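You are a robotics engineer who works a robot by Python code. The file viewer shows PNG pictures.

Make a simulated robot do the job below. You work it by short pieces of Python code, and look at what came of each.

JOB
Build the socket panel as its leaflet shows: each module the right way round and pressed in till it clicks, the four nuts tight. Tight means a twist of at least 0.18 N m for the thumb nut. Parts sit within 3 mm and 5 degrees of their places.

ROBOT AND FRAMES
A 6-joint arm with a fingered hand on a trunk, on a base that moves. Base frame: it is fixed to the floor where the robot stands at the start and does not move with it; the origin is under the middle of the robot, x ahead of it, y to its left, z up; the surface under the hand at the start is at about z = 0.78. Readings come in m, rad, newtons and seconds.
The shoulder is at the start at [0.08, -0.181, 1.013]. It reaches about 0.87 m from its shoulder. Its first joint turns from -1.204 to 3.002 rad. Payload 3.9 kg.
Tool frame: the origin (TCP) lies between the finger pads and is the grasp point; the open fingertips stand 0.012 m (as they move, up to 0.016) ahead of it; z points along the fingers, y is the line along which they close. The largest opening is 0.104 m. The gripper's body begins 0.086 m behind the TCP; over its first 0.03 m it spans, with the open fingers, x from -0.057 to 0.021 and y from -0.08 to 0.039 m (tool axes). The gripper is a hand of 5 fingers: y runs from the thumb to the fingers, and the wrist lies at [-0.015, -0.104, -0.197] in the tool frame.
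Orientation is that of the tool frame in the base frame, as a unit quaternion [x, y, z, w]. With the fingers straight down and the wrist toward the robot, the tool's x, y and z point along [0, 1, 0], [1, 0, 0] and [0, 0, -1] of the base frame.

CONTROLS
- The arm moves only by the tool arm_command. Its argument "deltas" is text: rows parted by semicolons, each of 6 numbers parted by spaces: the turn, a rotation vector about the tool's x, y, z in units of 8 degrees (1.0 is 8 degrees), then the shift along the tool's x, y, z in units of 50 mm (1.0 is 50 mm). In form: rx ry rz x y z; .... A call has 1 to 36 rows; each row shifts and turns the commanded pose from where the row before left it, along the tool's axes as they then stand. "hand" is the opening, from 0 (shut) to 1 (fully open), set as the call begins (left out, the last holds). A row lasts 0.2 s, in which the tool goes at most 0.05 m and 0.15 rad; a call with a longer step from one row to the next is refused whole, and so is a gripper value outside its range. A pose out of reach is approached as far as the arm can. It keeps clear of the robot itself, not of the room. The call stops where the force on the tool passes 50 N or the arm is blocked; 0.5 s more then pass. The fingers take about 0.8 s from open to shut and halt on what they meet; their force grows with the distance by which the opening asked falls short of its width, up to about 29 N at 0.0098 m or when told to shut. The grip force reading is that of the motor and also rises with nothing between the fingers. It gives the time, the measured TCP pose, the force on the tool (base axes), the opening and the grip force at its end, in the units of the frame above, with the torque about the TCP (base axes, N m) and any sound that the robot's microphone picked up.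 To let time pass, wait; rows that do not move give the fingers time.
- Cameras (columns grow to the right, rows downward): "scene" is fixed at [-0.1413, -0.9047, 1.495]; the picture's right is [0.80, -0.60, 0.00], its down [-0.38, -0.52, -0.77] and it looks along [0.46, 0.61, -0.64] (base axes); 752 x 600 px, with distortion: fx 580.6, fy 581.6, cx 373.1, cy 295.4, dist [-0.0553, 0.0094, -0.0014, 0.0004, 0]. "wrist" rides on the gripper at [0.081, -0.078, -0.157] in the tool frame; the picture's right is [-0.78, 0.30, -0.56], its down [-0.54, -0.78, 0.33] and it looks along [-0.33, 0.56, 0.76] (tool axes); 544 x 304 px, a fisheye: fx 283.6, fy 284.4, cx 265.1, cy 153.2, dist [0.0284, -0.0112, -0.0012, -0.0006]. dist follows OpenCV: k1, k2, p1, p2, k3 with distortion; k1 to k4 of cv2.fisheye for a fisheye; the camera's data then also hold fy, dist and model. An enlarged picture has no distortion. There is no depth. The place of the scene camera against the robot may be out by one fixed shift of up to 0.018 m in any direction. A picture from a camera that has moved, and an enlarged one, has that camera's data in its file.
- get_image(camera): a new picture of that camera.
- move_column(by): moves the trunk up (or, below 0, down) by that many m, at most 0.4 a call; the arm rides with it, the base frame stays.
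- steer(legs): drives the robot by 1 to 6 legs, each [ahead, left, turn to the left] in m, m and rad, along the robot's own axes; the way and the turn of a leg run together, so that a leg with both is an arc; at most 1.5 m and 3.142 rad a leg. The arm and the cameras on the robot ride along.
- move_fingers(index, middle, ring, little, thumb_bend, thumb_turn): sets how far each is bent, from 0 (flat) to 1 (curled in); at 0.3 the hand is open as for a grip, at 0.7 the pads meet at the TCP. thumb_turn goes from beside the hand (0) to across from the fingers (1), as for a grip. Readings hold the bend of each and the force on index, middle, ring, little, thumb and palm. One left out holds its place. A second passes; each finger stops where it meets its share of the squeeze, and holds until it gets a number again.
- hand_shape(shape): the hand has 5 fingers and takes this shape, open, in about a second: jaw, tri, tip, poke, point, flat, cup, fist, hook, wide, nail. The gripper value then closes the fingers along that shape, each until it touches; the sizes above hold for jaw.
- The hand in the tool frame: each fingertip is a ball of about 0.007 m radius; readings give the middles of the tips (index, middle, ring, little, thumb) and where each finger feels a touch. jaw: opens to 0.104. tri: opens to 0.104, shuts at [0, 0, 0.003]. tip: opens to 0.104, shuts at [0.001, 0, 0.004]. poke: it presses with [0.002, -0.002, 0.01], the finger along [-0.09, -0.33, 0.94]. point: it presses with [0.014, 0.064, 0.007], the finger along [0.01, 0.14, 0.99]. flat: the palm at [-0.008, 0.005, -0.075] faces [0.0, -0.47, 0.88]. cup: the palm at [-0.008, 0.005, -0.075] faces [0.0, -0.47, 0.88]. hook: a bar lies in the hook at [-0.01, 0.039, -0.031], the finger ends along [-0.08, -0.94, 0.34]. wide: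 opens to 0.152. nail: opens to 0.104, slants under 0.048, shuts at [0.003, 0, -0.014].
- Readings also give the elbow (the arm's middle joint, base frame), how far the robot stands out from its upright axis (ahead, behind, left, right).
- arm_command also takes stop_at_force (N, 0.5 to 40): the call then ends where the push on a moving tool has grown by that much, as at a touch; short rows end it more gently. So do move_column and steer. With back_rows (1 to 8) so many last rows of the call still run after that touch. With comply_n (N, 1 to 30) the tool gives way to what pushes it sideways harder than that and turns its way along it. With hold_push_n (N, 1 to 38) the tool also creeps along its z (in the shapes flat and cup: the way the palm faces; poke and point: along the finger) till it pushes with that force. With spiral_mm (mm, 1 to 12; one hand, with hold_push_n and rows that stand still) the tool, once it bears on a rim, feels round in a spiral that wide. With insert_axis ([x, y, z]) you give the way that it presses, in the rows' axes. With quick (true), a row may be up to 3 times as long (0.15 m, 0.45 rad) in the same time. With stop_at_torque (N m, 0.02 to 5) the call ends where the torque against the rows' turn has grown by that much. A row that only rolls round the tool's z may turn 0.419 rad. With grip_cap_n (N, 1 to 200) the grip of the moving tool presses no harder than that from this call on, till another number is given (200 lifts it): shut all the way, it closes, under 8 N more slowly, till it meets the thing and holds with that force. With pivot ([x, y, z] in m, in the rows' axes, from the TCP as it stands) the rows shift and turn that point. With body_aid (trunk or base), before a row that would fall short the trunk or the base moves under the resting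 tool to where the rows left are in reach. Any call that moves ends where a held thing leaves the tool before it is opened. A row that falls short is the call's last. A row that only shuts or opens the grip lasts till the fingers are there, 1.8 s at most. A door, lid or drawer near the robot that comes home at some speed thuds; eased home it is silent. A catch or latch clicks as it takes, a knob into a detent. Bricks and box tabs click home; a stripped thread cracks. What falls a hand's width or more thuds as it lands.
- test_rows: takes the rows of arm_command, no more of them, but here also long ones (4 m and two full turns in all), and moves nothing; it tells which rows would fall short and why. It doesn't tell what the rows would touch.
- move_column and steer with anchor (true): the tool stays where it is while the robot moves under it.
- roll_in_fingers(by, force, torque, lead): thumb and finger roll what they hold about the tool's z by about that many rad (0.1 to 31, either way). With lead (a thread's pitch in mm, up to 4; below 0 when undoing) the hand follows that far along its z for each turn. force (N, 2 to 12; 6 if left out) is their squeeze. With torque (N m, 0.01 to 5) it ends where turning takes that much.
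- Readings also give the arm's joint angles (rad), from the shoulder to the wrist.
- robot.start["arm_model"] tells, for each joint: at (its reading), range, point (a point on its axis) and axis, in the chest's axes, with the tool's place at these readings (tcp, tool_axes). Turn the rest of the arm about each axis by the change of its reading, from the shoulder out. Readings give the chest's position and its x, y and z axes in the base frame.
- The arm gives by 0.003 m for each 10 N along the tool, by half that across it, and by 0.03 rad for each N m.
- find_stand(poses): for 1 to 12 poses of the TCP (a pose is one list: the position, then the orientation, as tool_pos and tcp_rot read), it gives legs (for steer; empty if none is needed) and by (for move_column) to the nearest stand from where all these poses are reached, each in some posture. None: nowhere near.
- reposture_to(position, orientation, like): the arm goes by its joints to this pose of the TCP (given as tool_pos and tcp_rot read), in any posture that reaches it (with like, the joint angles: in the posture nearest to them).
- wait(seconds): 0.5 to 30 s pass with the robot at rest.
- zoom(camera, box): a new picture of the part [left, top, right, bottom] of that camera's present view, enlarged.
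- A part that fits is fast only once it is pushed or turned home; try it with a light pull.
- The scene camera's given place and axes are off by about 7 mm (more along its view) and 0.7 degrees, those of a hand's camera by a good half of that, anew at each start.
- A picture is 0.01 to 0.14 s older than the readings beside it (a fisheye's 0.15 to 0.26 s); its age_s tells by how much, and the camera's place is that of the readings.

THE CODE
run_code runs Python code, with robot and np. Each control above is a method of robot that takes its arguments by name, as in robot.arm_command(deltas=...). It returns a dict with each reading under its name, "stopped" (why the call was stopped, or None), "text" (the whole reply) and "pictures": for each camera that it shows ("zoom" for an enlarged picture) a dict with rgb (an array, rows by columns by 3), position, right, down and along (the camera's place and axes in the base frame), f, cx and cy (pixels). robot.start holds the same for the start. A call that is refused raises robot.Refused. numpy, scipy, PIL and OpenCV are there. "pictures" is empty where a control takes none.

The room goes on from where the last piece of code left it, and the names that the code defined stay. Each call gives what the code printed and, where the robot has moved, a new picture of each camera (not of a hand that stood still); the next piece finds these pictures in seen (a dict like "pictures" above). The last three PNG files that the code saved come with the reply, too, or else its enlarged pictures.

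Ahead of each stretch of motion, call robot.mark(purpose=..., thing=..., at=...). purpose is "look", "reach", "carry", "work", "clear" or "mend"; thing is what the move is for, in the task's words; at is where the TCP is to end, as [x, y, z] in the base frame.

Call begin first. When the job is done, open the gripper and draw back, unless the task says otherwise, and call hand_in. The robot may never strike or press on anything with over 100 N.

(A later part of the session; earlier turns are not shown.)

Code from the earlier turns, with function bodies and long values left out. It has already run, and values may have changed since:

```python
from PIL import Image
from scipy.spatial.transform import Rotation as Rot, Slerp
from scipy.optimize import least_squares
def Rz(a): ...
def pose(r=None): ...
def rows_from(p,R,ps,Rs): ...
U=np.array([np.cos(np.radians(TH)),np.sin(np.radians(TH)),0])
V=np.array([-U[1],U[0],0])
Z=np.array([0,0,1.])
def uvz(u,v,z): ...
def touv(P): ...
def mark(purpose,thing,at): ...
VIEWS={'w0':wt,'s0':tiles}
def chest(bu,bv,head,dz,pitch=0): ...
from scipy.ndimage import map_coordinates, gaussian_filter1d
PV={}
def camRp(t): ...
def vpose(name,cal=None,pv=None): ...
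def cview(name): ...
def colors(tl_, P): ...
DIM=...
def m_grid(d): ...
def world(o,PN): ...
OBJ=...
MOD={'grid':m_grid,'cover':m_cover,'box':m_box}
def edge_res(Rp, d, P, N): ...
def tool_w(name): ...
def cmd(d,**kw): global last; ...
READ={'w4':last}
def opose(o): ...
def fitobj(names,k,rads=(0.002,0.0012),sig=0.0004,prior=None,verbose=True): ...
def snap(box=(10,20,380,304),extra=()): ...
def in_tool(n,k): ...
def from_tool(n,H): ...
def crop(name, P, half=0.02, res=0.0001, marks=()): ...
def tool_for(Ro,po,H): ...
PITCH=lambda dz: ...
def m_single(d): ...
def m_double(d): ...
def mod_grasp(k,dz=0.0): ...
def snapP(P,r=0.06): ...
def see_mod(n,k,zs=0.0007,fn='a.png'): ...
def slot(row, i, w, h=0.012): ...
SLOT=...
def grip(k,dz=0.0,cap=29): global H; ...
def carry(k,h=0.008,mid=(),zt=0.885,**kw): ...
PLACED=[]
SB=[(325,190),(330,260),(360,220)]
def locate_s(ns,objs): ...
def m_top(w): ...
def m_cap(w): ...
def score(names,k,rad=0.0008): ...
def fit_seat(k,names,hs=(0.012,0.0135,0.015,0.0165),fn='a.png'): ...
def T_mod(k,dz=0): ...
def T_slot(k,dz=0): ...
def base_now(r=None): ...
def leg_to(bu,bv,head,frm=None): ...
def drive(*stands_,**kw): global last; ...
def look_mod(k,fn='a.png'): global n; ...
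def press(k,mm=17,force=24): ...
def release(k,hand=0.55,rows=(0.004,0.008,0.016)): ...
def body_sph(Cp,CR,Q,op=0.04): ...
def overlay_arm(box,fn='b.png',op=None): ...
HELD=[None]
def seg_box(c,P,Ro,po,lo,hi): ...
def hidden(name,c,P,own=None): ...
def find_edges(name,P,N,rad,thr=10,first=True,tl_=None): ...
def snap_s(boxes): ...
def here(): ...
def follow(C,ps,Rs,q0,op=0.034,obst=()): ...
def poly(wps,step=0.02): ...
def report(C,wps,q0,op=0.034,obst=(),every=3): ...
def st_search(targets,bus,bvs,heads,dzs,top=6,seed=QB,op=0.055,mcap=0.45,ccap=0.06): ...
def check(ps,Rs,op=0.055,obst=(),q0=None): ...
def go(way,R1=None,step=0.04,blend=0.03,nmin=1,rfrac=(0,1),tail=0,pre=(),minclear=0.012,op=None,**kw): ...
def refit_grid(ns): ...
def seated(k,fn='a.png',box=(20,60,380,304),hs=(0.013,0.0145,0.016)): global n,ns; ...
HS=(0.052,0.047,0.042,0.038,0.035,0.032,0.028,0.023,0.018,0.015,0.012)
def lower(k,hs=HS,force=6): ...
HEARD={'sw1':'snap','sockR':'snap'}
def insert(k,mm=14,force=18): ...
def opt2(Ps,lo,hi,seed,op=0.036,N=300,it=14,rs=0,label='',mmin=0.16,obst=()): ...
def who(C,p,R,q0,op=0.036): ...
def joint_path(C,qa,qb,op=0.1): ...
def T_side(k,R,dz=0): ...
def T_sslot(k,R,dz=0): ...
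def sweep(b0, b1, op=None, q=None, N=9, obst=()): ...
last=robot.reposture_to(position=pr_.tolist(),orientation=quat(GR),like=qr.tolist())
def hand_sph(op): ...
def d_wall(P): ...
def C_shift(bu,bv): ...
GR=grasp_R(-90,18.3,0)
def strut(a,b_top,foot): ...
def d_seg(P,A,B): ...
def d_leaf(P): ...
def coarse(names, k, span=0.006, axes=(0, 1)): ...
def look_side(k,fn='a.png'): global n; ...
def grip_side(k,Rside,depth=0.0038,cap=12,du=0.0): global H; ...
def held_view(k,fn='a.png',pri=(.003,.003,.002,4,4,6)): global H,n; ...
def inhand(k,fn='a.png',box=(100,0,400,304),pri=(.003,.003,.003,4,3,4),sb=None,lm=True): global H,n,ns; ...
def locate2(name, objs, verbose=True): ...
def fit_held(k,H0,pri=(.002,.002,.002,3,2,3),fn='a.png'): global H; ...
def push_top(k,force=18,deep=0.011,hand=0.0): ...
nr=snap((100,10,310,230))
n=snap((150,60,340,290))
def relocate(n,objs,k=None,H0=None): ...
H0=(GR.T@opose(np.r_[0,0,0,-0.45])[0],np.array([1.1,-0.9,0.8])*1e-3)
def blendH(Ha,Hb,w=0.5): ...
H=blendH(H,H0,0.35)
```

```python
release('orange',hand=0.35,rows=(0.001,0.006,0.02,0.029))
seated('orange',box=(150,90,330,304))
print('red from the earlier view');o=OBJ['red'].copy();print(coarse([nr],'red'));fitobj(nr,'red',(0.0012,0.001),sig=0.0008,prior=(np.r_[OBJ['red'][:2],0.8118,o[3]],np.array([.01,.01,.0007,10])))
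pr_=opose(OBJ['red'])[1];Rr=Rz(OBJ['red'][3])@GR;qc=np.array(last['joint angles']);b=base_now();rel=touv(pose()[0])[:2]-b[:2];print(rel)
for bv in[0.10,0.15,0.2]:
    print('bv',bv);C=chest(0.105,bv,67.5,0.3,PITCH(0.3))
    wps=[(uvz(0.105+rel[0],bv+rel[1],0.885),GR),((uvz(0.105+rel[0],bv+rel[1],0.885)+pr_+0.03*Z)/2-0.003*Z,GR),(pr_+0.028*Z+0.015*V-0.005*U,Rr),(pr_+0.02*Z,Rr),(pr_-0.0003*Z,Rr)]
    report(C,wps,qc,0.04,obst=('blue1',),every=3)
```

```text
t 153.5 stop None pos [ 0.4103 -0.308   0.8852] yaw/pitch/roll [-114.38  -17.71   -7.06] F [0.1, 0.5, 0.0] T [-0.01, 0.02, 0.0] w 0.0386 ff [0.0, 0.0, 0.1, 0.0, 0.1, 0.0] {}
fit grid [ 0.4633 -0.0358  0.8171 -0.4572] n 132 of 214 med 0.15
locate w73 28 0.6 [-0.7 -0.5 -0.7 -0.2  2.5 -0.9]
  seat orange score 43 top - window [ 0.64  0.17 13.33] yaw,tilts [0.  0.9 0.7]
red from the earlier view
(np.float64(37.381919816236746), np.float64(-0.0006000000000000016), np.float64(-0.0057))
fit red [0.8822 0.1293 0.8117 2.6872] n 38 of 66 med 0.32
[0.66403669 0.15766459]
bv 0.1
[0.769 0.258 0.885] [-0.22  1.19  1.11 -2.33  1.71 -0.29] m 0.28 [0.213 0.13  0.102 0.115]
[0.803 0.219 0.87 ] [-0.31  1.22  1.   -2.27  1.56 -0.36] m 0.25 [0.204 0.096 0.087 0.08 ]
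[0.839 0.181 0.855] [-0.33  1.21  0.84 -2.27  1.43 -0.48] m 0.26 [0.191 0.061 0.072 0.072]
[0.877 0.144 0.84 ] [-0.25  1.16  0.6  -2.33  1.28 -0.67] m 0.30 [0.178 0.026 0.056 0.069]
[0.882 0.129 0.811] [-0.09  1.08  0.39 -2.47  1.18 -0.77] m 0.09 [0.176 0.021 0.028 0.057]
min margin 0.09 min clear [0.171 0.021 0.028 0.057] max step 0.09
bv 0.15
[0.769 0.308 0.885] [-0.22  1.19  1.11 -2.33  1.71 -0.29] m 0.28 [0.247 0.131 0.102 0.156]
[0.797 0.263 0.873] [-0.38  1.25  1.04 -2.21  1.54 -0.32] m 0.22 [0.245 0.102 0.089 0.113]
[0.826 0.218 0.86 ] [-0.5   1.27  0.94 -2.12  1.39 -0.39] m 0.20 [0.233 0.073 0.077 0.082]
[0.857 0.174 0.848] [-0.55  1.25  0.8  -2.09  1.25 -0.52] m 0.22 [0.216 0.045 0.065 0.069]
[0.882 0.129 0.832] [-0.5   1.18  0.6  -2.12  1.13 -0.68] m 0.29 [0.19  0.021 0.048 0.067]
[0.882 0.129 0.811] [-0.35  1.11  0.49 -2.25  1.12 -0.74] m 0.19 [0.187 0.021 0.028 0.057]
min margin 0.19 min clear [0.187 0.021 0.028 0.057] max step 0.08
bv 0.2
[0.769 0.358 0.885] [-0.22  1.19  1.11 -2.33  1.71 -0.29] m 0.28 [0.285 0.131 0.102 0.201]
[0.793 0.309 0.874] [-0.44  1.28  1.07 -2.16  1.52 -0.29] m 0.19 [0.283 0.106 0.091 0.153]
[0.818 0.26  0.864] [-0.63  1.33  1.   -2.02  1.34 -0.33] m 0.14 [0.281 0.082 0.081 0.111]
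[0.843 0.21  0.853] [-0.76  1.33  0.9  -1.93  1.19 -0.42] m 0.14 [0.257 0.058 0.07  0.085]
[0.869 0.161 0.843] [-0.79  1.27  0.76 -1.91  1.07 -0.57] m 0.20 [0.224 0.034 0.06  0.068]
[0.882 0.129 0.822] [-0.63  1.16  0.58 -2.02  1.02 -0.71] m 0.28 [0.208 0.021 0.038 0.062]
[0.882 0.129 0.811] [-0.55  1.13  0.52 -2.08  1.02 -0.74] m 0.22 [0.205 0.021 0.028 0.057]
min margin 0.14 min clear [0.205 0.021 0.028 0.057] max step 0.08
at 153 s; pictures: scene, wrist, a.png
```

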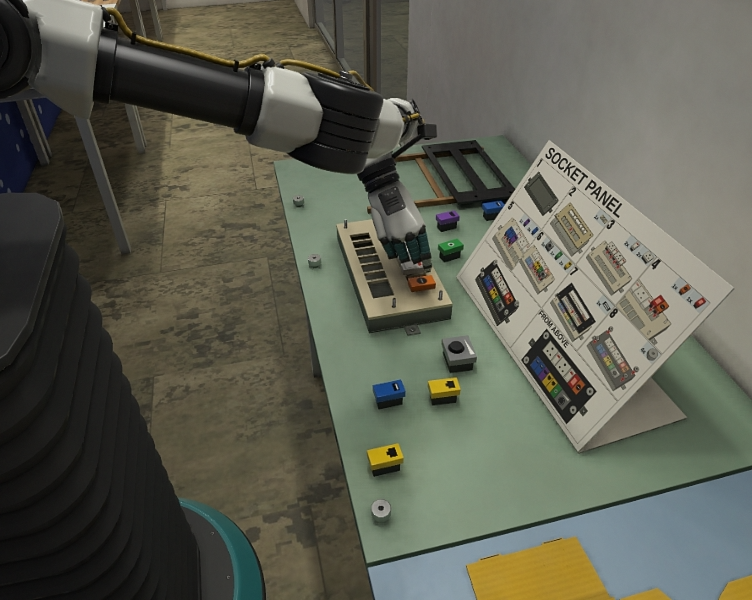

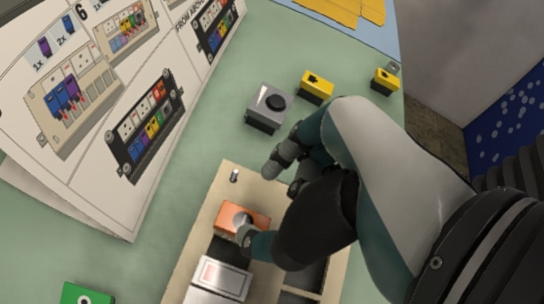

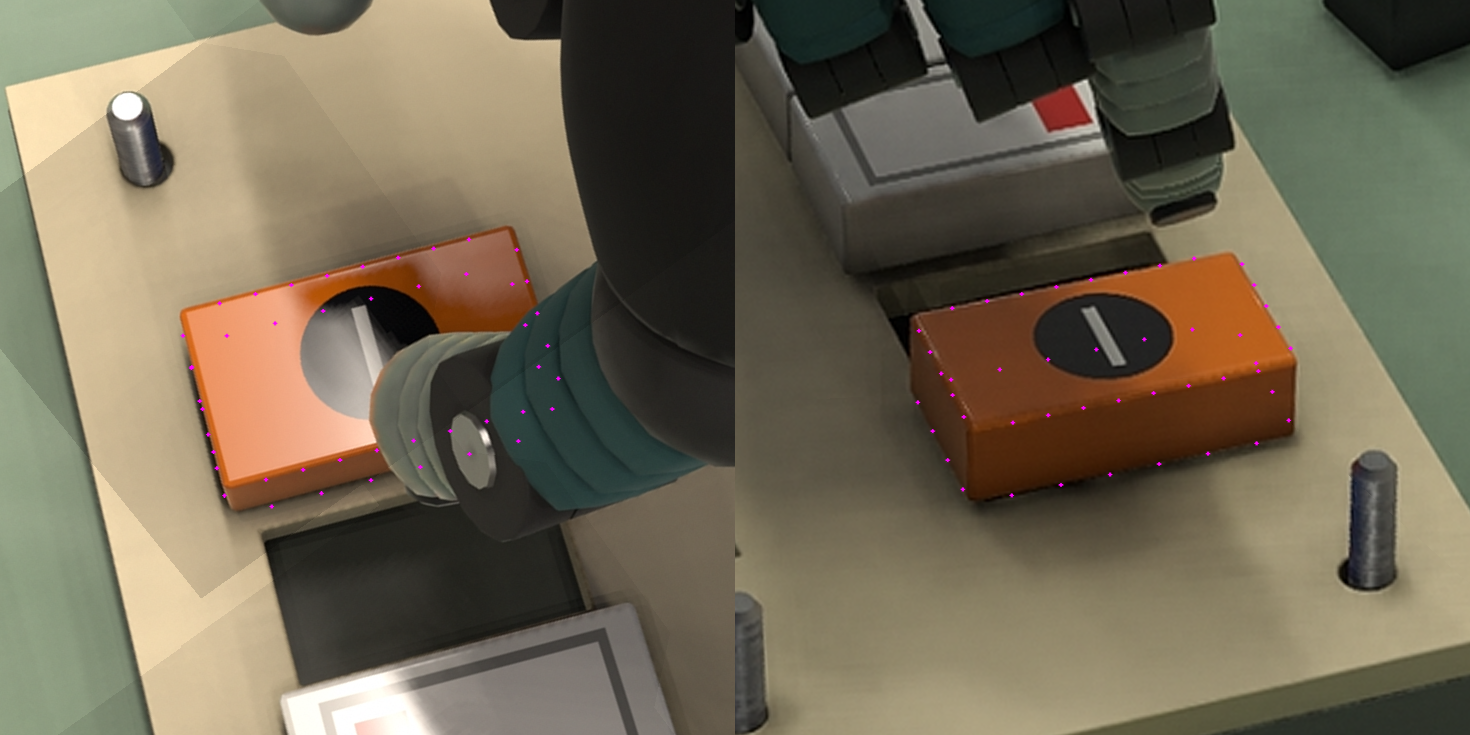

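```python
mark('reach','red module',pr_)
sweep(base_now(),(0.102,0.158,67.5),N=21,obst=('green','purple','blue1'))
drive((0.102,0.158,67.5))
p,R=here()
go([(p+pr_+0.03*Z)/2-0.004*Z,pr_+0.028*Z+0.015*V-0.008*U,pr_+0.02*Z-0.001*U],Rr,step=0.03,blend=0.02,op=0.04)
look_side('red')
```

```text
sweep: leaf 0.069 wall 0.138 column 0.033 [0.064, 0.064, 0.08] tool [[0.494, -0.129, 0.887], [0.628, 0.093, 0.887], [0.763, 0.316, 0.887]]
t 157.1 stop None pos [ 8.289e-01 -3.000e-04  8.846e-01] yaw/pitch/roll [-114.38  -17.71   -7.06] F [0.9, -0.1, 0.7] T [0.01, 0.02, 0.01] w 0.0385 ff [0.0, 0.0, 0.0, 0.0, 0.1, 0.1] {}
   base [ 0.099  0.154 67.552] tool uvz [0.767 0.314 0.885]
   check: margin 0.18 leaf/wall/table [0.192 0.021 0.048] q end [-0.52  1.19  0.6  -2.11  1.12 -0.69]
t 160.1 stop None pos [ 0.8635 -0.2127  0.8336] yaw/pitch/roll [-110.55  -17.24   -6.33] F [0.5, 0.6, 0.3] T [-0.01, 0.03, 0.0] w 0.0385 ff [0.1, 0.0, 0.1, 0.0, 0.0, 0.1] {}
   err uvz mm [-1.6  1.6  1.9] ang [ 0.   -0.03  0.02]
  coarse [ 2.47445e+01 -1.50000e-03  2.40000e-03]
  moved [-1.5  2.  -0.2 -0.1] score 17
  tool - module [ 0.4 -2.8 20.4] yaw 2.6
at 160 s; pictures: scene, wrist, a.png
```

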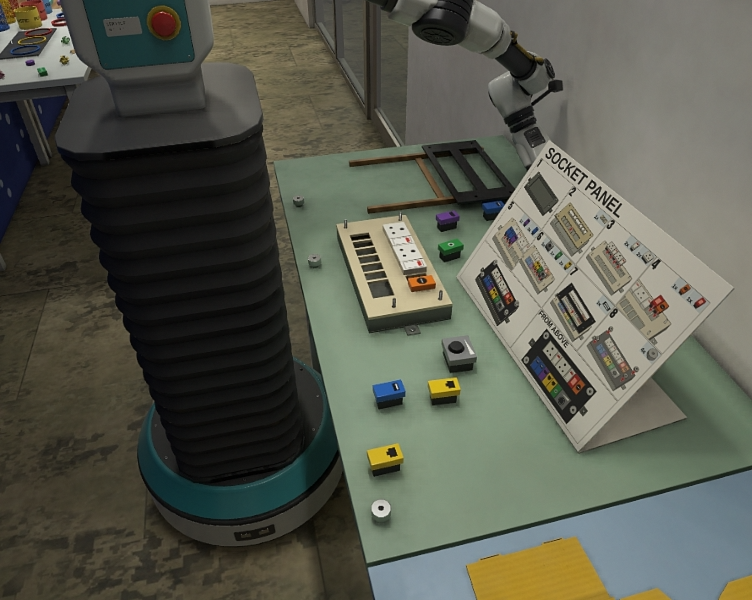

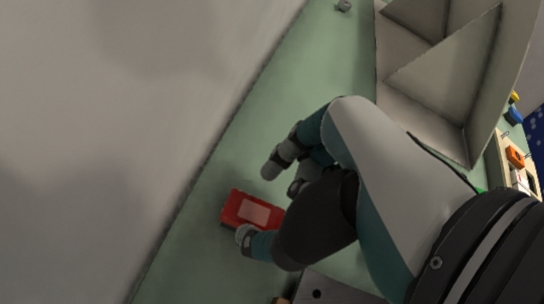

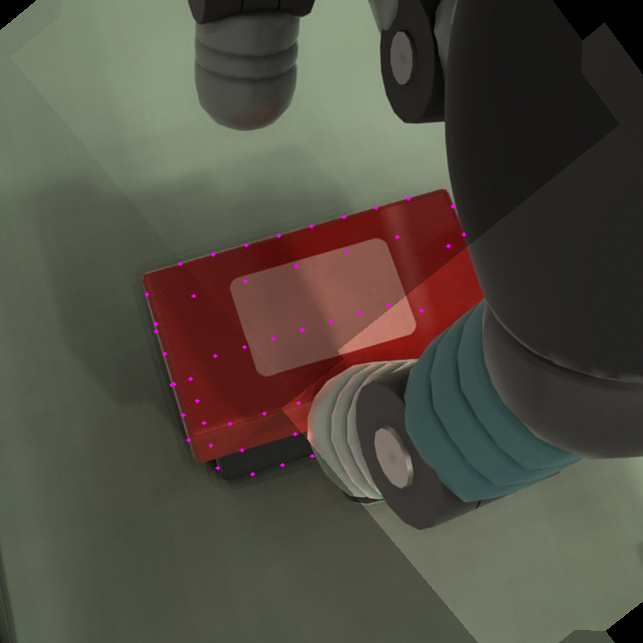

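```python
grip_side('red',GR,depth=0.0042)
Hred=H
held_view('red')
```

```text
check: margin 0.20 leaf/wall/table [0.188 0.022 0.028] q end [-0.37  1.13  0.5  -2.23  1.12 -0.73]
t 161.6 stop None pos [ 0.8643 -0.211   0.811 ] yaw/pitch/roll [-110.55  -17.     -6.4 ] F [0.1, -0.1, 0.4] T [0.04, 0.0, -0.01] w 0.0385 ff [0.0, 0.0, 0.1, 0.0, 0.0, 0.0] {}
   err uvz mm [0.2 1.5 0.2] ang [-0.07  0.21  0.09]
t 163.1 stop None pos [ 0.8645 -0.2109  0.8112] yaw/pitch/roll [-110.54  -17.13   -6.31] F [0.7, -0.2, -0.6] T [0.02, 0.01, 0.01] w 0.0204 ff [10.6, 0.0, 0.1, 0.0, 10.5, 0.1] {}
  >> ['mean force: [0.06, 0.21, 0.12]', 'touch: [[0.0001, 0.0124, 0.004], -, -, -, [-0.0001, -0.0127, 0.0034]]']
[[0.0, 0.0162, 0.0031], [-0.009, -0.0029, -0.0531], [-0.0247, -0.0066, -0.06], [-0.0364, -0.0079, -0.0663], [0.0003, -0.0186, 0.0038]]
  coarse [1.69257e+01 1.70000e-03 1.10000e-03]
fit red [0.8824 0.1306 0.8126 3.9115 1.6809 0.205 ] n 19 of 66 med 0.07
  H [ 1.5 -0.8 -0.7] bottom z 0.7806 score 15
at 163 s; pictures: scene, wrist, a.png
```

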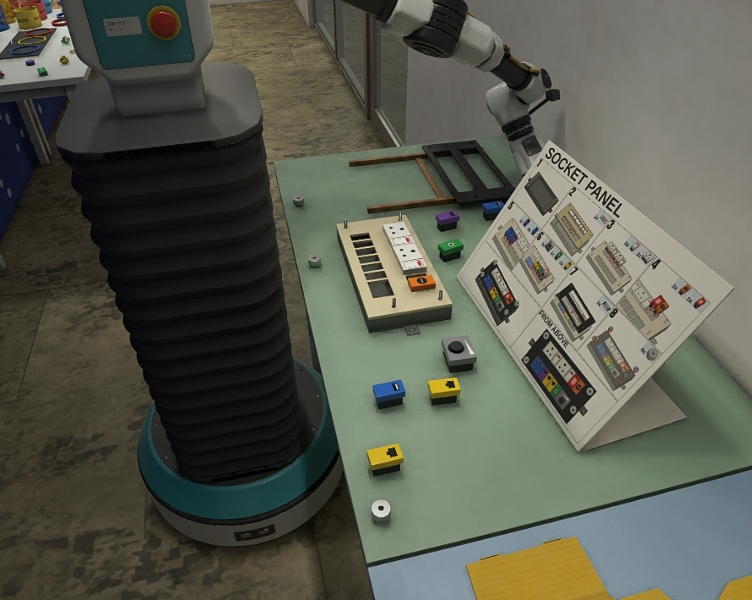

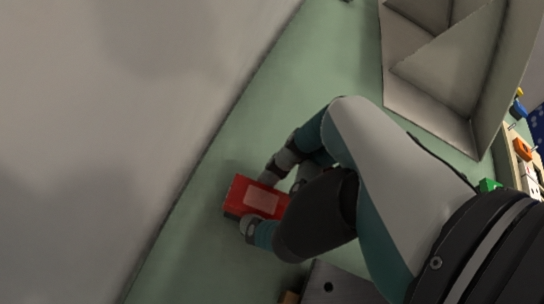

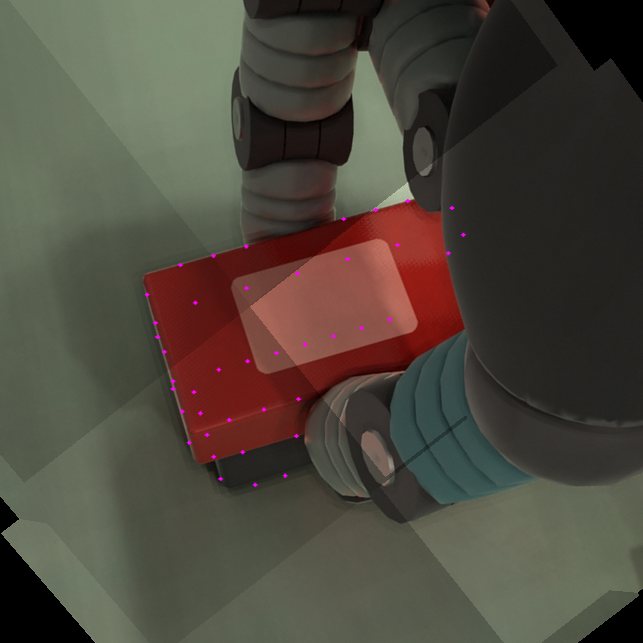

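```python
mark('carry','red module',slot(*SLOT['red'],0.03)[1])
p,R=here();b=base_now();pe=uvz(b[0]+0.667,b[1]+0.160,0.885)
go([p+0.036*Z-0.004*U+0.006*V,(p+0.036*Z+pe)/2,pe],GR,step=0.03,blend=0.015,op=0.025)
held_view('red');Hred=H
tgt=slot(*SLOT['red'],0.06)[1];d=touv(tgt-opose(OBJ['red'])[1]);b=base_now();b1=(b[0]+d[0],b[1]+d[1],b[2]);print(b1)
sweep(b,b1,N=21,obst=('green','purple','blue1'))
drive(b1)
n=snap((150,60,340,304));ns=snap_s(SB);OBJ['red']=from_tool(n,H);refit_grid(ns);relocate(n,['grid','sw2','orange'],'red',H)
p,R=here();pt,Rt=tool_for(*slot(*SLOT['red'],0.038),H);print(touv(pt-p)*1000)
Image.fromarray(crop(n,tgt,0.05,0.00014,world(OBJ['grid'],m_grid(DIM))[0])).save('a.png')
```

```text
check: margin 0.14 leaf/wall/table [0.19  0.022 0.04 ] q end [-0.21  1.2   1.12 -2.34  1.72 -0.29]
t 165.8 stop None pos [0.8267 0.0044 0.8855] yaw/pitch/roll [-113.38  -16.85   -7.29] F [-1.1, 0.4, -0.5] T [0.01, -0.01, -0.02] w 0.0204 ff [10.4, 0.0, 0.0, 0.0, 10.6, 0.1] {}
  >> ['touch: [[-0.0002, 0.0118, 0.0035], -, -, -, [0.0002, -0.0134, 0.0027]]']
   err uvz mm [-2.9  4.1  0.5] ang [-0.14  0.04 -0.02]
  coarse [ 1.80791e+01  5.00000e-04 -4.00000e-04]
fit red [0.7658 0.3155 0.8841 0.6455 1.3298 0.0343] n 17 of 66 med 0.21
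  H [1.3 0.  0.6] bottom z 0.8521 score 14
(np.float64(-0.16800755058771794), np.float64(-0.26297820844753417), np.float64(67.55172404592406))
   sweep: leaf 0.084 wall 0.139 column 0.036 [0.066, 0.065, 0.086] tool [[0.761, 0.315, 0.888], [0.628, 0.107, 0.888], [0.494, -0.102, 0.888]]
t 169.0 stop None pos [ 0.42   -0.2812  0.884 ] yaw/pitch/roll [-113.52  -16.85   -7.32] F [0.6, -1.0, -0.8] T [0.02, -0.02, -0.02] w 0.0204 ff [10.5, 0.0, 0.1, 0.0, 10.5, 0.1] {}
   base [-0.168 -0.264 67.609] tool uvz [ 0.495 -0.101  0.884]
fit grid [ 0.4633 -0.0358  0.8171 -0.454 ] n 134 of 214 med 0.16
  scores [39, 39, 39, 39, 39, 38, 33, 31, 31, 30]
locate w78 57 0.92 [ 0.3  0.2 -0.5  0.4  1.2 -0.1]
  view - reading [-0.7 -1.4  0.5]
[  2.80926376   1.12667595 -29.22874358]
at 169 s; pictures: scene, wrist, a.png
```

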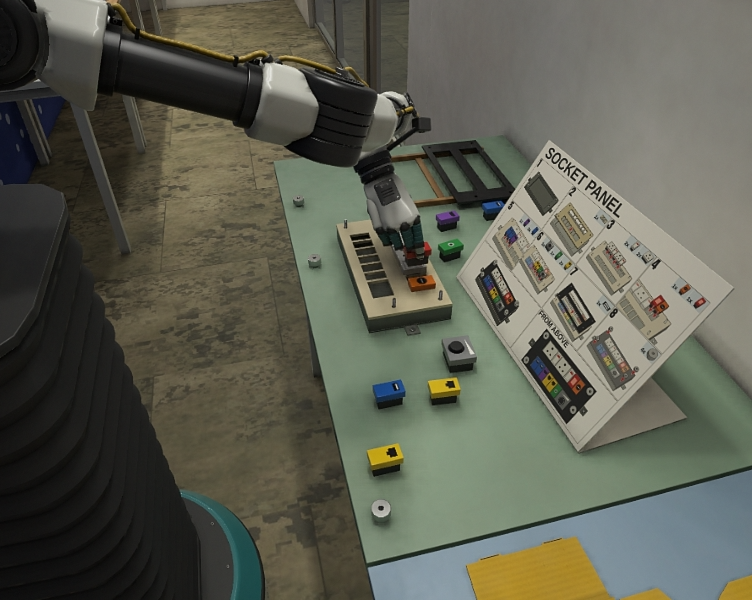

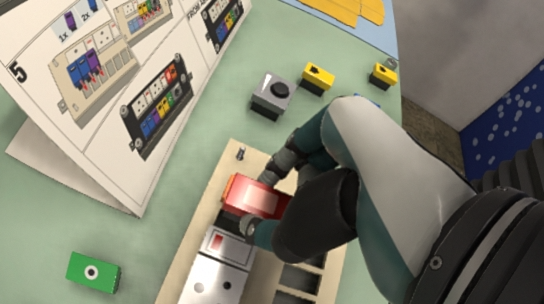

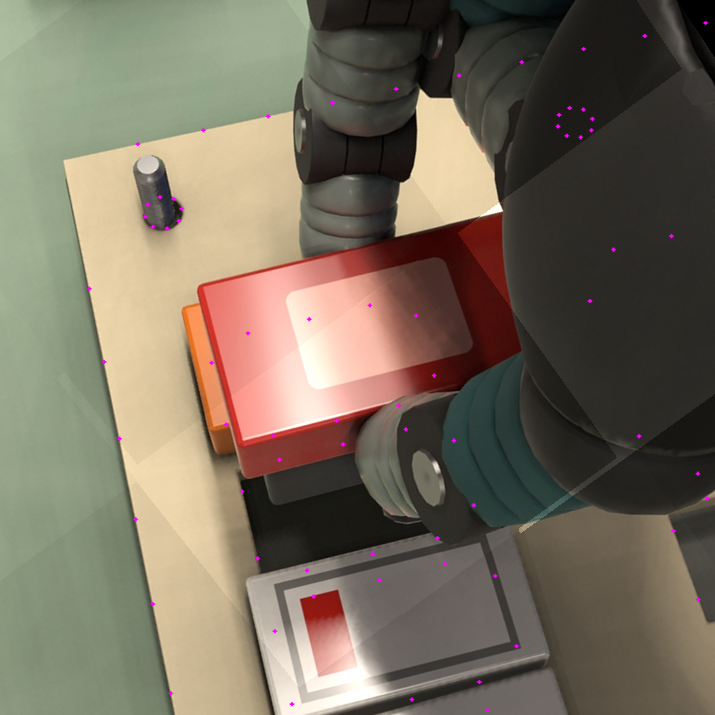

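```python
H=blendH(Hred,(GR.T@opose(np.r_[0,0,0,0.3])[0],Hred[1]),0.6);Hred=H
p,R=here();ps=[];Rs=[]
for h_ in(0.058,0.049,0.042,0.0375):
    pt,Rt=tool_for(*slot(*SLOT['red'],h_),H);ps.append(pt);Rs.append(Rt)
cmd(rows_from(p,R,ps,Rs),stop_at_force=4)
n=snap((150,60,340,304));ns=snap_s(SB);OBJ['red']=from_tool(n,H);refit_grid(ns);relocate(n,['grid','sw2','orange'],'red',H)
fit_held('red',Hred)
```

```text
t 171.4 stop None pos [ 0.421  -0.2832  0.8545] yaw/pitch/roll [-114.08  -16.84   -7.88] F [0.8, 0.4, 0.0] T [0.03, 0.0, -0.02] w 0.0204 ff [10.4, 0.0, 0.1, 0.0, 10.5, 0.0] {}
  >> ['touch: [[-0.0003, 0.0122, 0.0045], -, -, -, [0.0013, -0.0128, 0.0027]]']
fit grid [ 0.4633 -0.0359  0.8171 -0.4608] n 129 of 214 med 0.15
  scores [34, 34, 34, 34, 33, 22, 21, 19, 18, 18]
locate w80 49 1.95 [-0.4  0.1  0.5 -0.3  1.4 -1.6]
  view - reading [ 0.4 -0.2  0.8]
  H [ 1.8 -0.9 -2. ] bottom - window [0.64 0.75 8.74] yaw,tilts [-2.1  2.1 -1.7] score 13 7
at 171 s; pictures: scene, wrist, a.png
```

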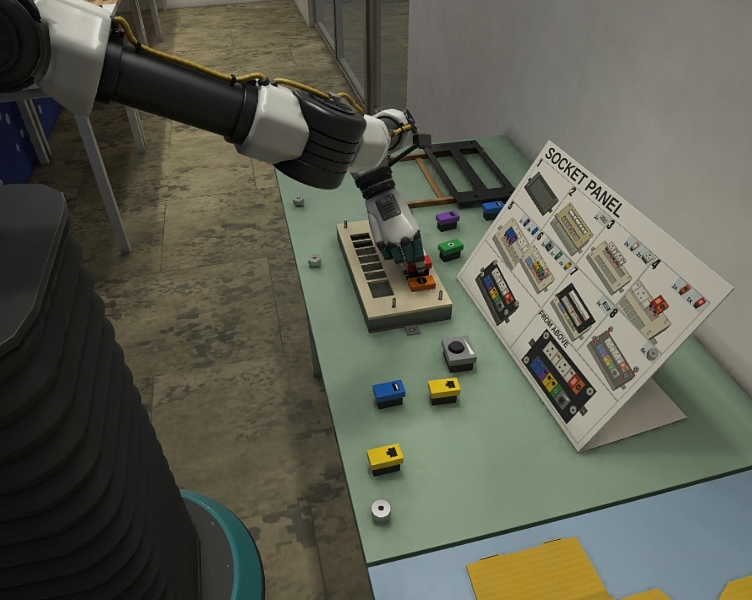

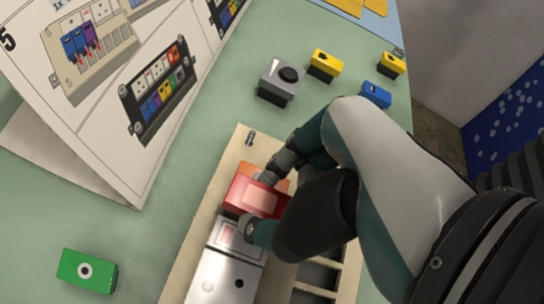

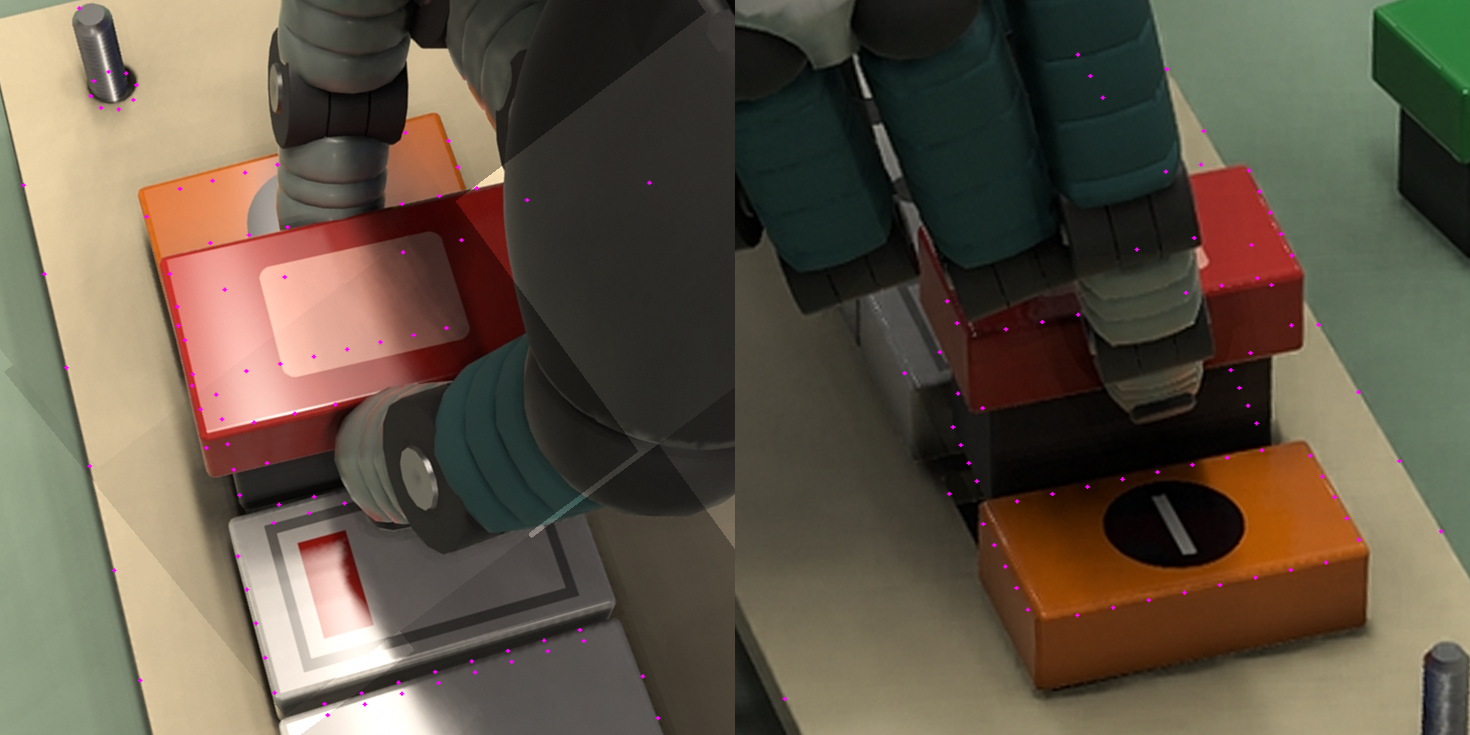

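```python
def regview(n,objs,k=None,H0=None,span=0.004,dzs=(-0.002,-0.001,0,0.001,0.002)):
    # exhaustive search of the view's shift on edge strength, then a narrow fine fit
    Rc=camRp(VIEWS[n][0])[0];res=[]
    for dz_ in dzs:
        PV[n]=np.r_[0,0,0,Rc.T@(dz_*Z)]
        if k: OBJ[k]=from_tool(n,H0)
        PN=[world(OBJ[o],MOD[o](DIM)) for o in objs];P=np.concatenate([a for a,_ in PN]);N=np.concatenate([a for _,a in PN])
        L=np.linalg.norm(N,axis=1);Nn=N/L[:,None];s=np.linspace(-2*span,2*span,161);tl_=cview(n);c=tl_[0]['position'];vv=c-P;vv/=np.linalg.norm(vv,axis=1,keepdims=True)
        col=np.zeros((len(P),161,3));ok=np.ones(len(P),bool)
        for a,b_ in((0,54),(54,108),(108,161)):
            cc,oo=colors(tl_,P[:,None]+s[None,a:b_,None]*Nn[:,None]);col[:,a:b_]=cc;ok&=oo
        g=np.minimum(np.linalg.norm(gaussian_filter1d(col,2.5,axis=1,order=1),axis=2)/4,1);ok&=((L<1.5)|((vv*Nn).sum(1)>0.22))&~hidden(n,c,P);g=g[ok];Nk=Nn[ok]
        for du in np.arange(-span,span+1e-9,0.0002):
            for dv in np.arange(-span,span+1e-9,0.0002):
                res.append((g[np.arange(len(g)),np.round((Nk@uvz(du,dv,0)+2*span)/(s[1]-s[0])).astype(int)].mean(),du,dv,dz_))
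    res.sort(key=lambda x:-x[0]);sc,du,dv,dz_=res[0];print('  best',np.round([sc,du*1e3,dv*1e3,dz_*1e3],2),'per dz',[round(max(r[0] for r in res if r[3]==z_),2) for z_ in dzs])
    PV[n]=np.r_[0,0,0,Rc.T@(dz_*Z-uvz(du,dv,0))]
    for rd in(0.0008,0.0006):
        if k: OBJ[k]=from_tool(n,H0)
        tl_=cview(n);obs=[]
        for o in objs:
            P,N=world(OBJ[o],MOD[o](DIM));g,d,off=find_edges(n,P,N,rd,first=False,tl_=tl_);obs.append((d[g],P[g],N[g]))
        d,P,N=[np.concatenate(a) for a in zip(*obs)]
        def f(x,raw_=False):
            r=edge_res(vpose(n,None,{n:x}),d,P,N)/0.0008
            return r if raw_ else np.r_[np.sign(r)*np.sqrt(np.log1p(r*r)),x[:3]/0.002,x[3:]/0.003]
        PV[n]=least_squares(f,PV[n],x_scale=1e-3).x
    if k: OBJ[k]=from_tool(n,H0)
    print('  reg',len(d),np.median(np.abs(f(PV[n],True))).round(2),(PV[n]*1000).round(1),'view - reading',(touv(tool_w(n)[0]-pose(READ[n])[0])*1000).round(1))
regview(n,['grid','orange','sw2','sockR'],'red',Hred)
fit_held('red',Hred,pri=(.0015,.0015,.0015,2,1.5,2))
```

```text
best [ 0.94  0.4  -3.   -1.  ] per dz [np.float64(0.93), np.float64(0.94), np.float64(0.93), np.float64(0.92), np.float64(0.86)]
  reg 68 0.77 [ 0.7 -1.   0.4 -0.5  2.9 -2.6] view - reading [0.3 1.4 0.9]
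  H [ 2.  -0.2  0.1] bottom - window [0.86 1.9  6.85] yaw,tilts [-1.2  2.6 -0.7] score 12 8
at 171 s; pictures: a.png
```

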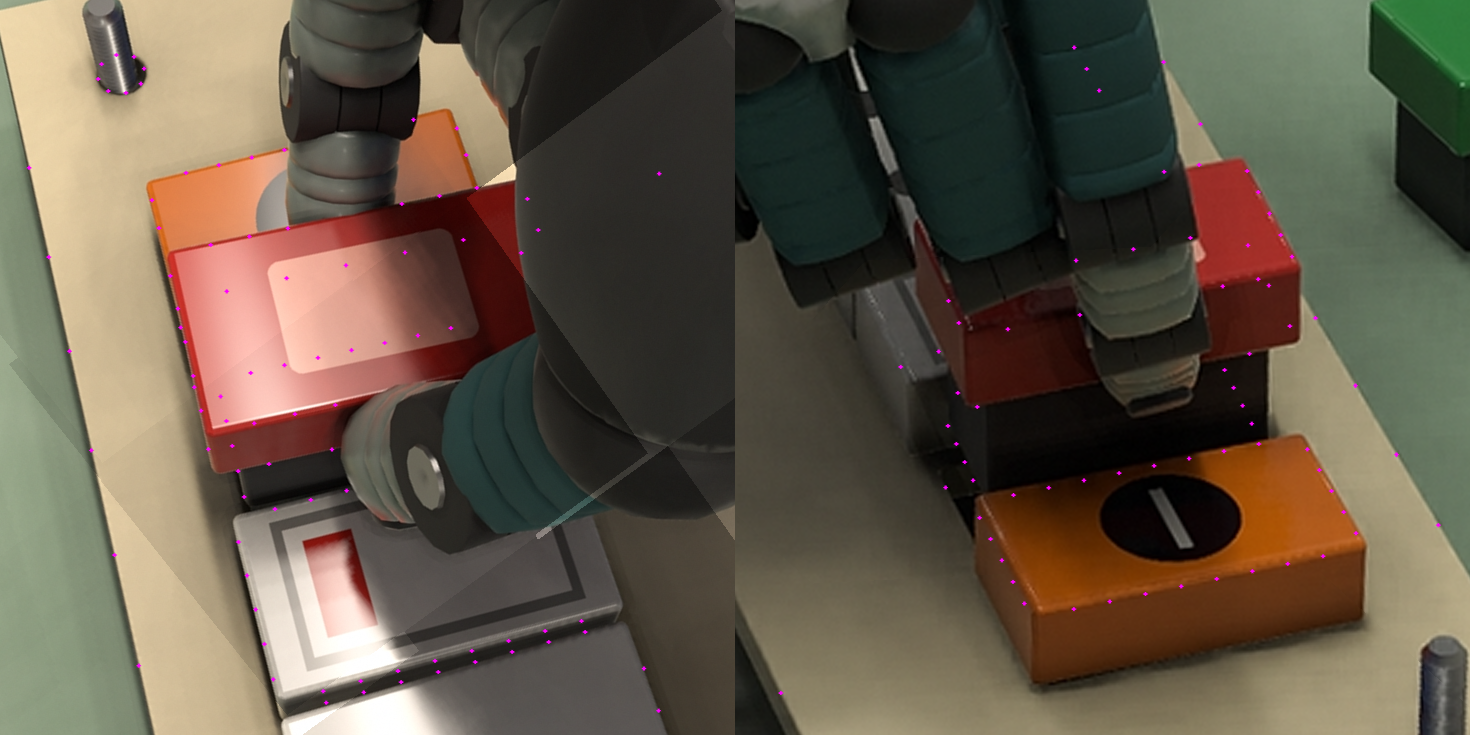

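```python
def multi(k,H0,pri,names,N=30,rs=0,show=4):
    global H
    rs=np.random.RandomState(rs);x0=from_tool(names[0],H0);res=[]
    for i in range(N):
        OBJ[k]=x0+rs.randn(6)*[.0008,.0008,.001,.7,.7,.7]*(i>0);fitobj(names,k,(0.001,0.0007),sig=0.0006,prior=(x0,np.array(pri)),verbose=False);res.append((score(names,k),OBJ[k].copy()))
    res.sort(key=lambda x:-x[0]);Rs_,ps_=slot(*SLOT[k],0)
    for s,o in res[:show]:
        Ro,po=opose(o);print('  sc %.1f'%s,'top',((po-ps_)@Rs_*1000).round(1),'bottom',((po-0.032*Ro[:,2]-ps_)@Rs_*1000).round(2),'yaw,tilts',(o[3:]-[OBJ['grid'][3],0,0]).round(1))
    OBJ[k]=np.mean([o for _,o in res[:3]],0);H=in_tool(names[0],k);print('  H',(H[1]*1000).round(1))
def both(k,fn='a.png',gam=0.6,half=0.036,dz=0.018):
    po=opose(OBJ[k])[1];P=np.concatenate([world(OBJ[x],MOD[x](DIM))[0] for x in set([k,'grid']+PLACED)])
    im=np.hstack([crop(v_,po-dz*Z,half,half/370,P[~hidden(v_,vpose(v_)[1],P)])[:735,:735] for v_ in(n,ns)]);Image.fromarray((255*(im/255.)**gam).astype(np.uint8)).save(fn)
multi('red',Hred,(.002,.002,.002,2,1.5,2),[n,ns]);both('red')
```

```text
sc 20.8 top [ 0.4  0.7 39.3] bottom [1.08 2.04 7.32] yaw,tilts [-1.1  2.5 -1.2]
  sc 20.5 top [ 0.4  0.9 39.5] bottom [0.84 1.6  7.5 ] yaw,tilts [-1.3  1.2 -0.7]
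  sc 20.3 top [ 0.6 -0.5 38.9] bottom [ 1.16 -0.42  6.95] yaw,tilts [-0.3  0.1 -0.9]
  sc 19.2 top [ 0.4  0.7 39. ] bottom [0.99 1.38 7.05] yaw,tilts [-1.1  1.2 -1. ]
  H [ 2.2 -0.1 -0.3]
at 171 s; pictures: a.png
```

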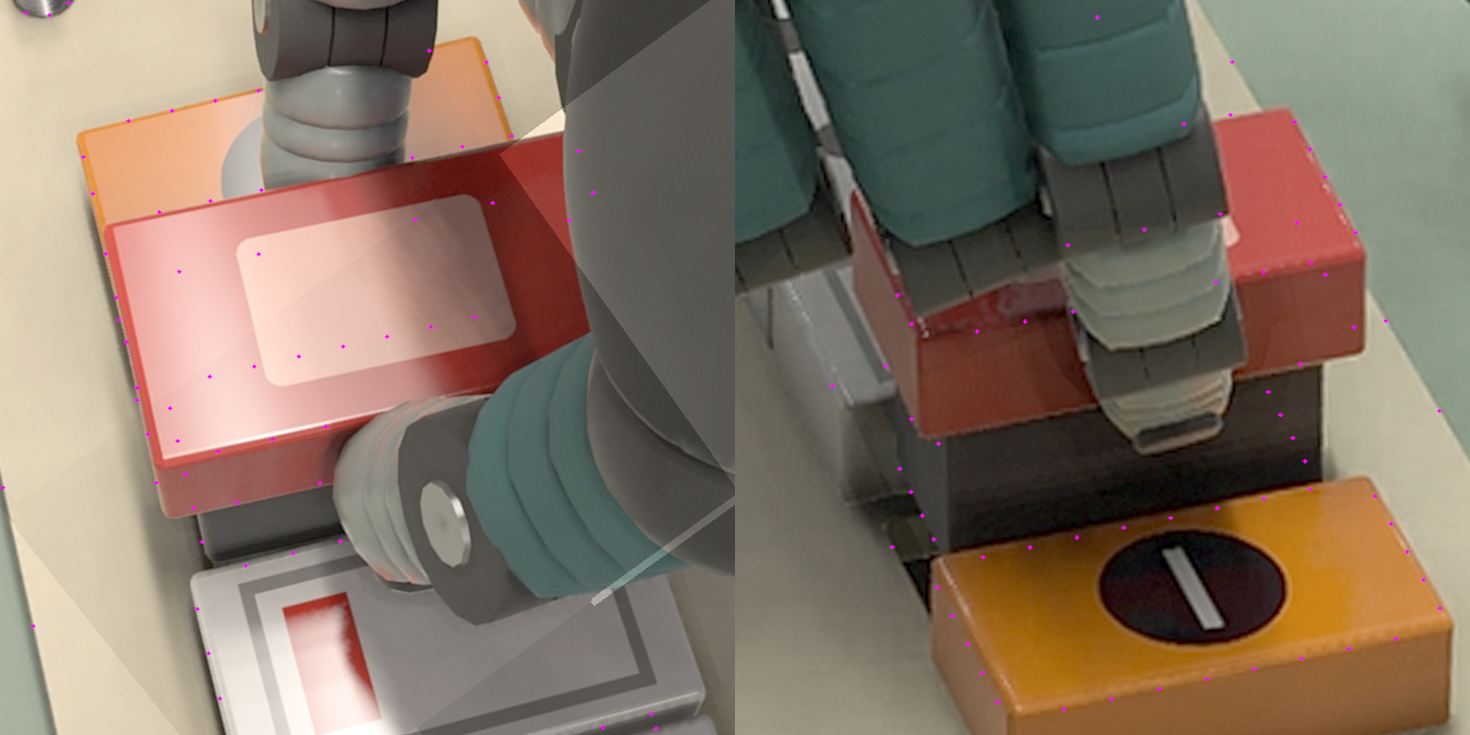

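```python
Rs_,ps_=slot(*SLOT['red'],0)
OBJ['red']=np.r_[touv(ps_+Rs_@np.array([0.3,1.0,39.2])*1e-3),OBJ['grid'][3]-0.9,1.2,-0.6]
Ro,po=opose(OBJ['red']);print(((po-0.032*Ro[:,2]-ps_)@Rs_*1000).round(2));H=in_tool(n,'red')
h=lower('red',hs=(0.038,0.036,0.034,0.032,0.030,0.028,0.026,0.0245),force=3)
```

```text
[0.65 1.66 7.21]
t 173.4 stop stopped in row 8: the force on the tool changed by as much as was asked; the commanded pose now lies on the row's line, as far along as the tool got pos [ 0.4212 -0.283   0.8447] yaw/pitch/roll [-113.47  -15.54   -8.57] F [-0.3, 0.8, 0.2] T [0.0, 0.04, 0.02] w 0.021 ff [11.5, 0.1, 0.0, 0.0, 12.0, 0.0] {}
  >> ['touch: [[0.0008, 0.0112, 0.0039], -, -, -, [0.001, -0.014, 0.0027]]', "stopped in row 8: the force on the tool changed by as much as was asked; the commanded pose now lies on the row's line, as far along as the tool got"]
  top above grid about 28.5
at 173 s; pictures: scene, wrist
```

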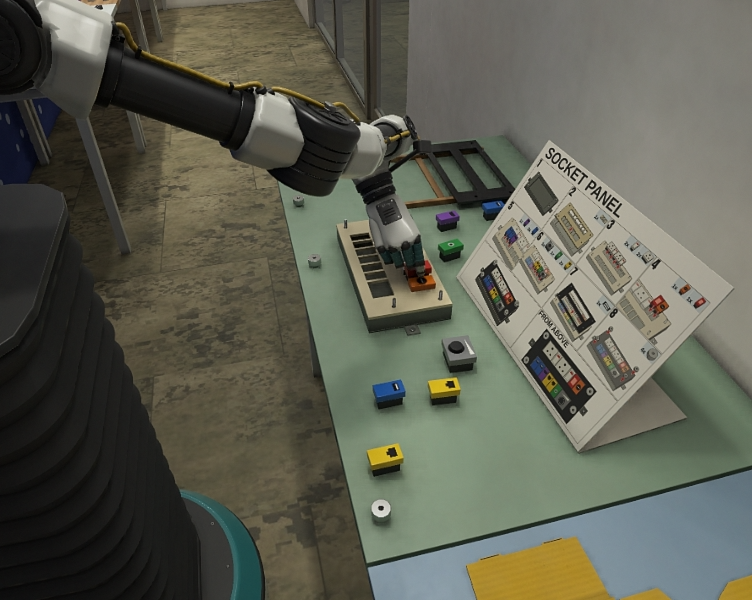

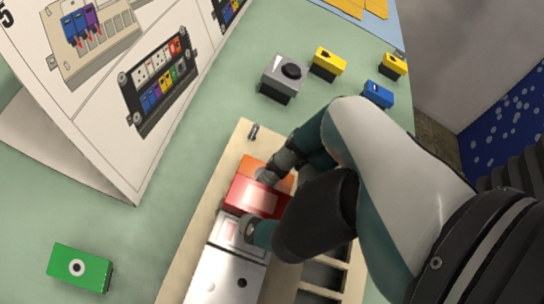

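```python
Hred=H
n=snap((150,60,340,304));ns=snap_s(SB);OBJ['red']=from_tool(n,H);refit_grid(ns);regview(n,['grid','orange','sw2','sockR'],'red',H)
multi('red',Hred,(.002,.002,.002,2,2,2),[n,ns]);both('red',dz=0.012);print(last['fingertips'])
```

```text
fit grid [ 0.4633 -0.0359  0.8171 -0.4631] n 128 of 214 med 0.16
  best [ 0.99  0.2  -2.    1.  ] per dz [np.float64(0.91), np.float64(0.86), np.float64(0.98), np.float64(0.99), np.float64(0.94)]
  reg 64 0.99 [ 1.7 -1.2  0.   0.1  1.7 -2.1] view - reading [ 0.4  0.6 -1.5]
  sc 26.8 top [ 0.7  0.5 27.6] bottom [ 1.01  1.28 -4.37] yaw,tilts [ 0.5  1.3 -0.6]
  sc 26.8 top [ 0.7  0.5 27.7] bottom [ 0.92  1.62 -4.23] yaw,tilts [ 0.5  1.9 -0.5]
  sc 26.7 top [ 0.6  0.5 27.7] bottom [ 0.97  1.62 -4.25] yaw,tilts [ 0.5  2.  -0.6]
  sc 26.6 top [ 0.6  0.5 27.7] bottom [ 0.93  1.52 -4.29] yaw,tilts [ 0.5  1.8 -0.5]
  H [ 2.4 -0.7 -1. ]
[[0.0, 0.0162, 0.0031], [-0.0079, -0.0024, -0.0585], [-0.0256, -0.0039, -0.0665], [-0.0366, -0.006, -0.0706], [0.0012, -0.0188, 0.0028]]
at 173 s; pictures: a.png
```

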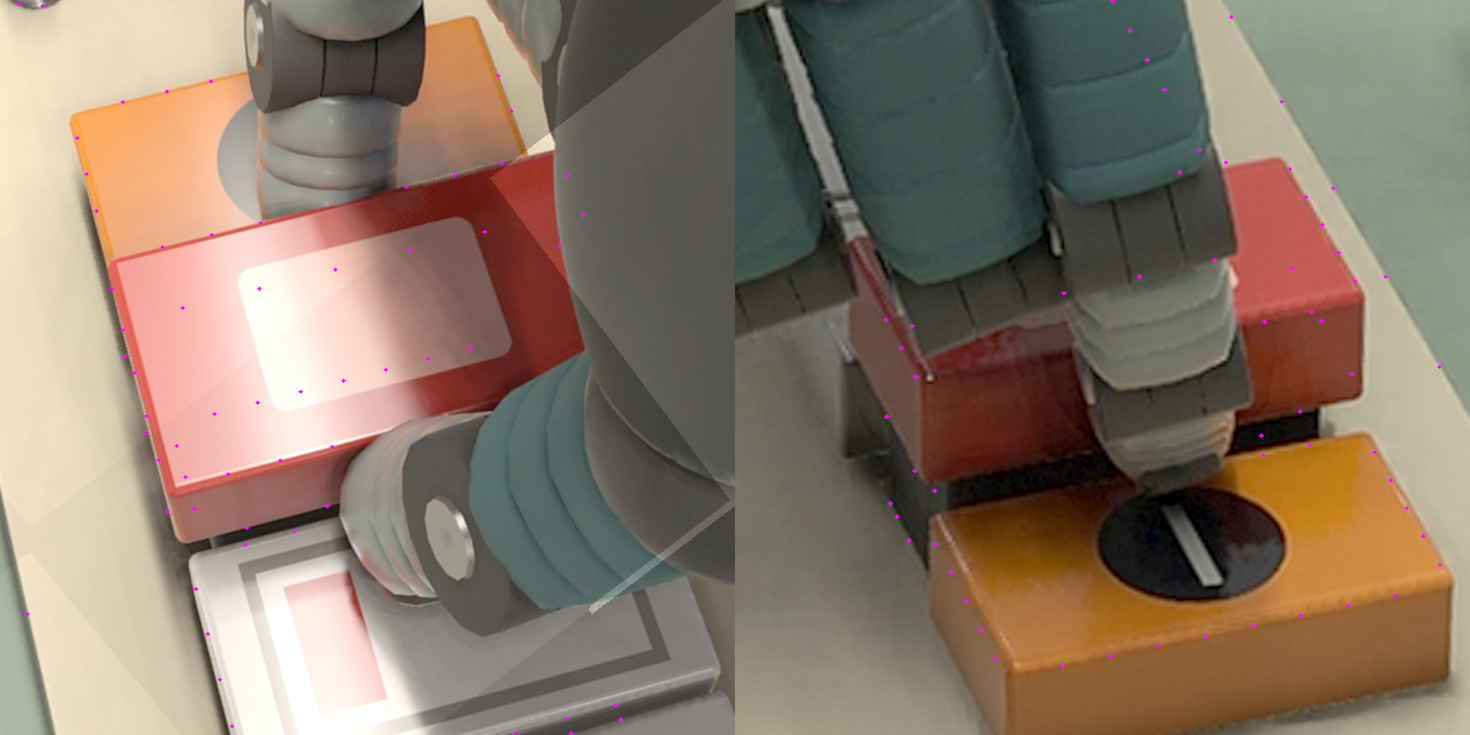

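```python
release('red',hand=0.32,rows=(0.001,0.003,0.005,0.006))
n=snap((150,60,340,304));ns=snap_s(SB);HELD[0]=None;refit_grid(ns);regview(n,['grid','orange','sw2','sockR'])
fit_seat('red',[n,ns],hs=(0.016,0.018,0.02,0.023,0.025,0.027))
```

```text
t 174.6 stop None pos [ 0.42   -0.2833  0.8591] yaw/pitch/roll [-113.47  -15.54   -8.57] F [0.4, 0.0, 0.7] T [0.01, 0.0, -0.02] w 0.0341 ff [0.1, 0.0, 0.0, 0.1, 0.1, 0.0] {}
fit grid [ 0.4633 -0.0359  0.8171 -0.4619] n 134 of 214 med 0.16
  best [ 0.87  1.   -1.8  -1.  ] per dz [np.float64(0.85), np.float64(0.87), np.float64(0.86), np.float64(0.82), np.float64(0.79)]
  reg 78 1.0 [ 1.9 -1.  -0.2  0.4  2.7 -1. ] view - reading [ 0.9  0.  -1. ]
  seat red score 30 top - window [ 0.89  0.68 27.22] yaw,tilts [-0.1  1.4  0.6]
at 175 s; pictures: scene, wrist, a.png
```

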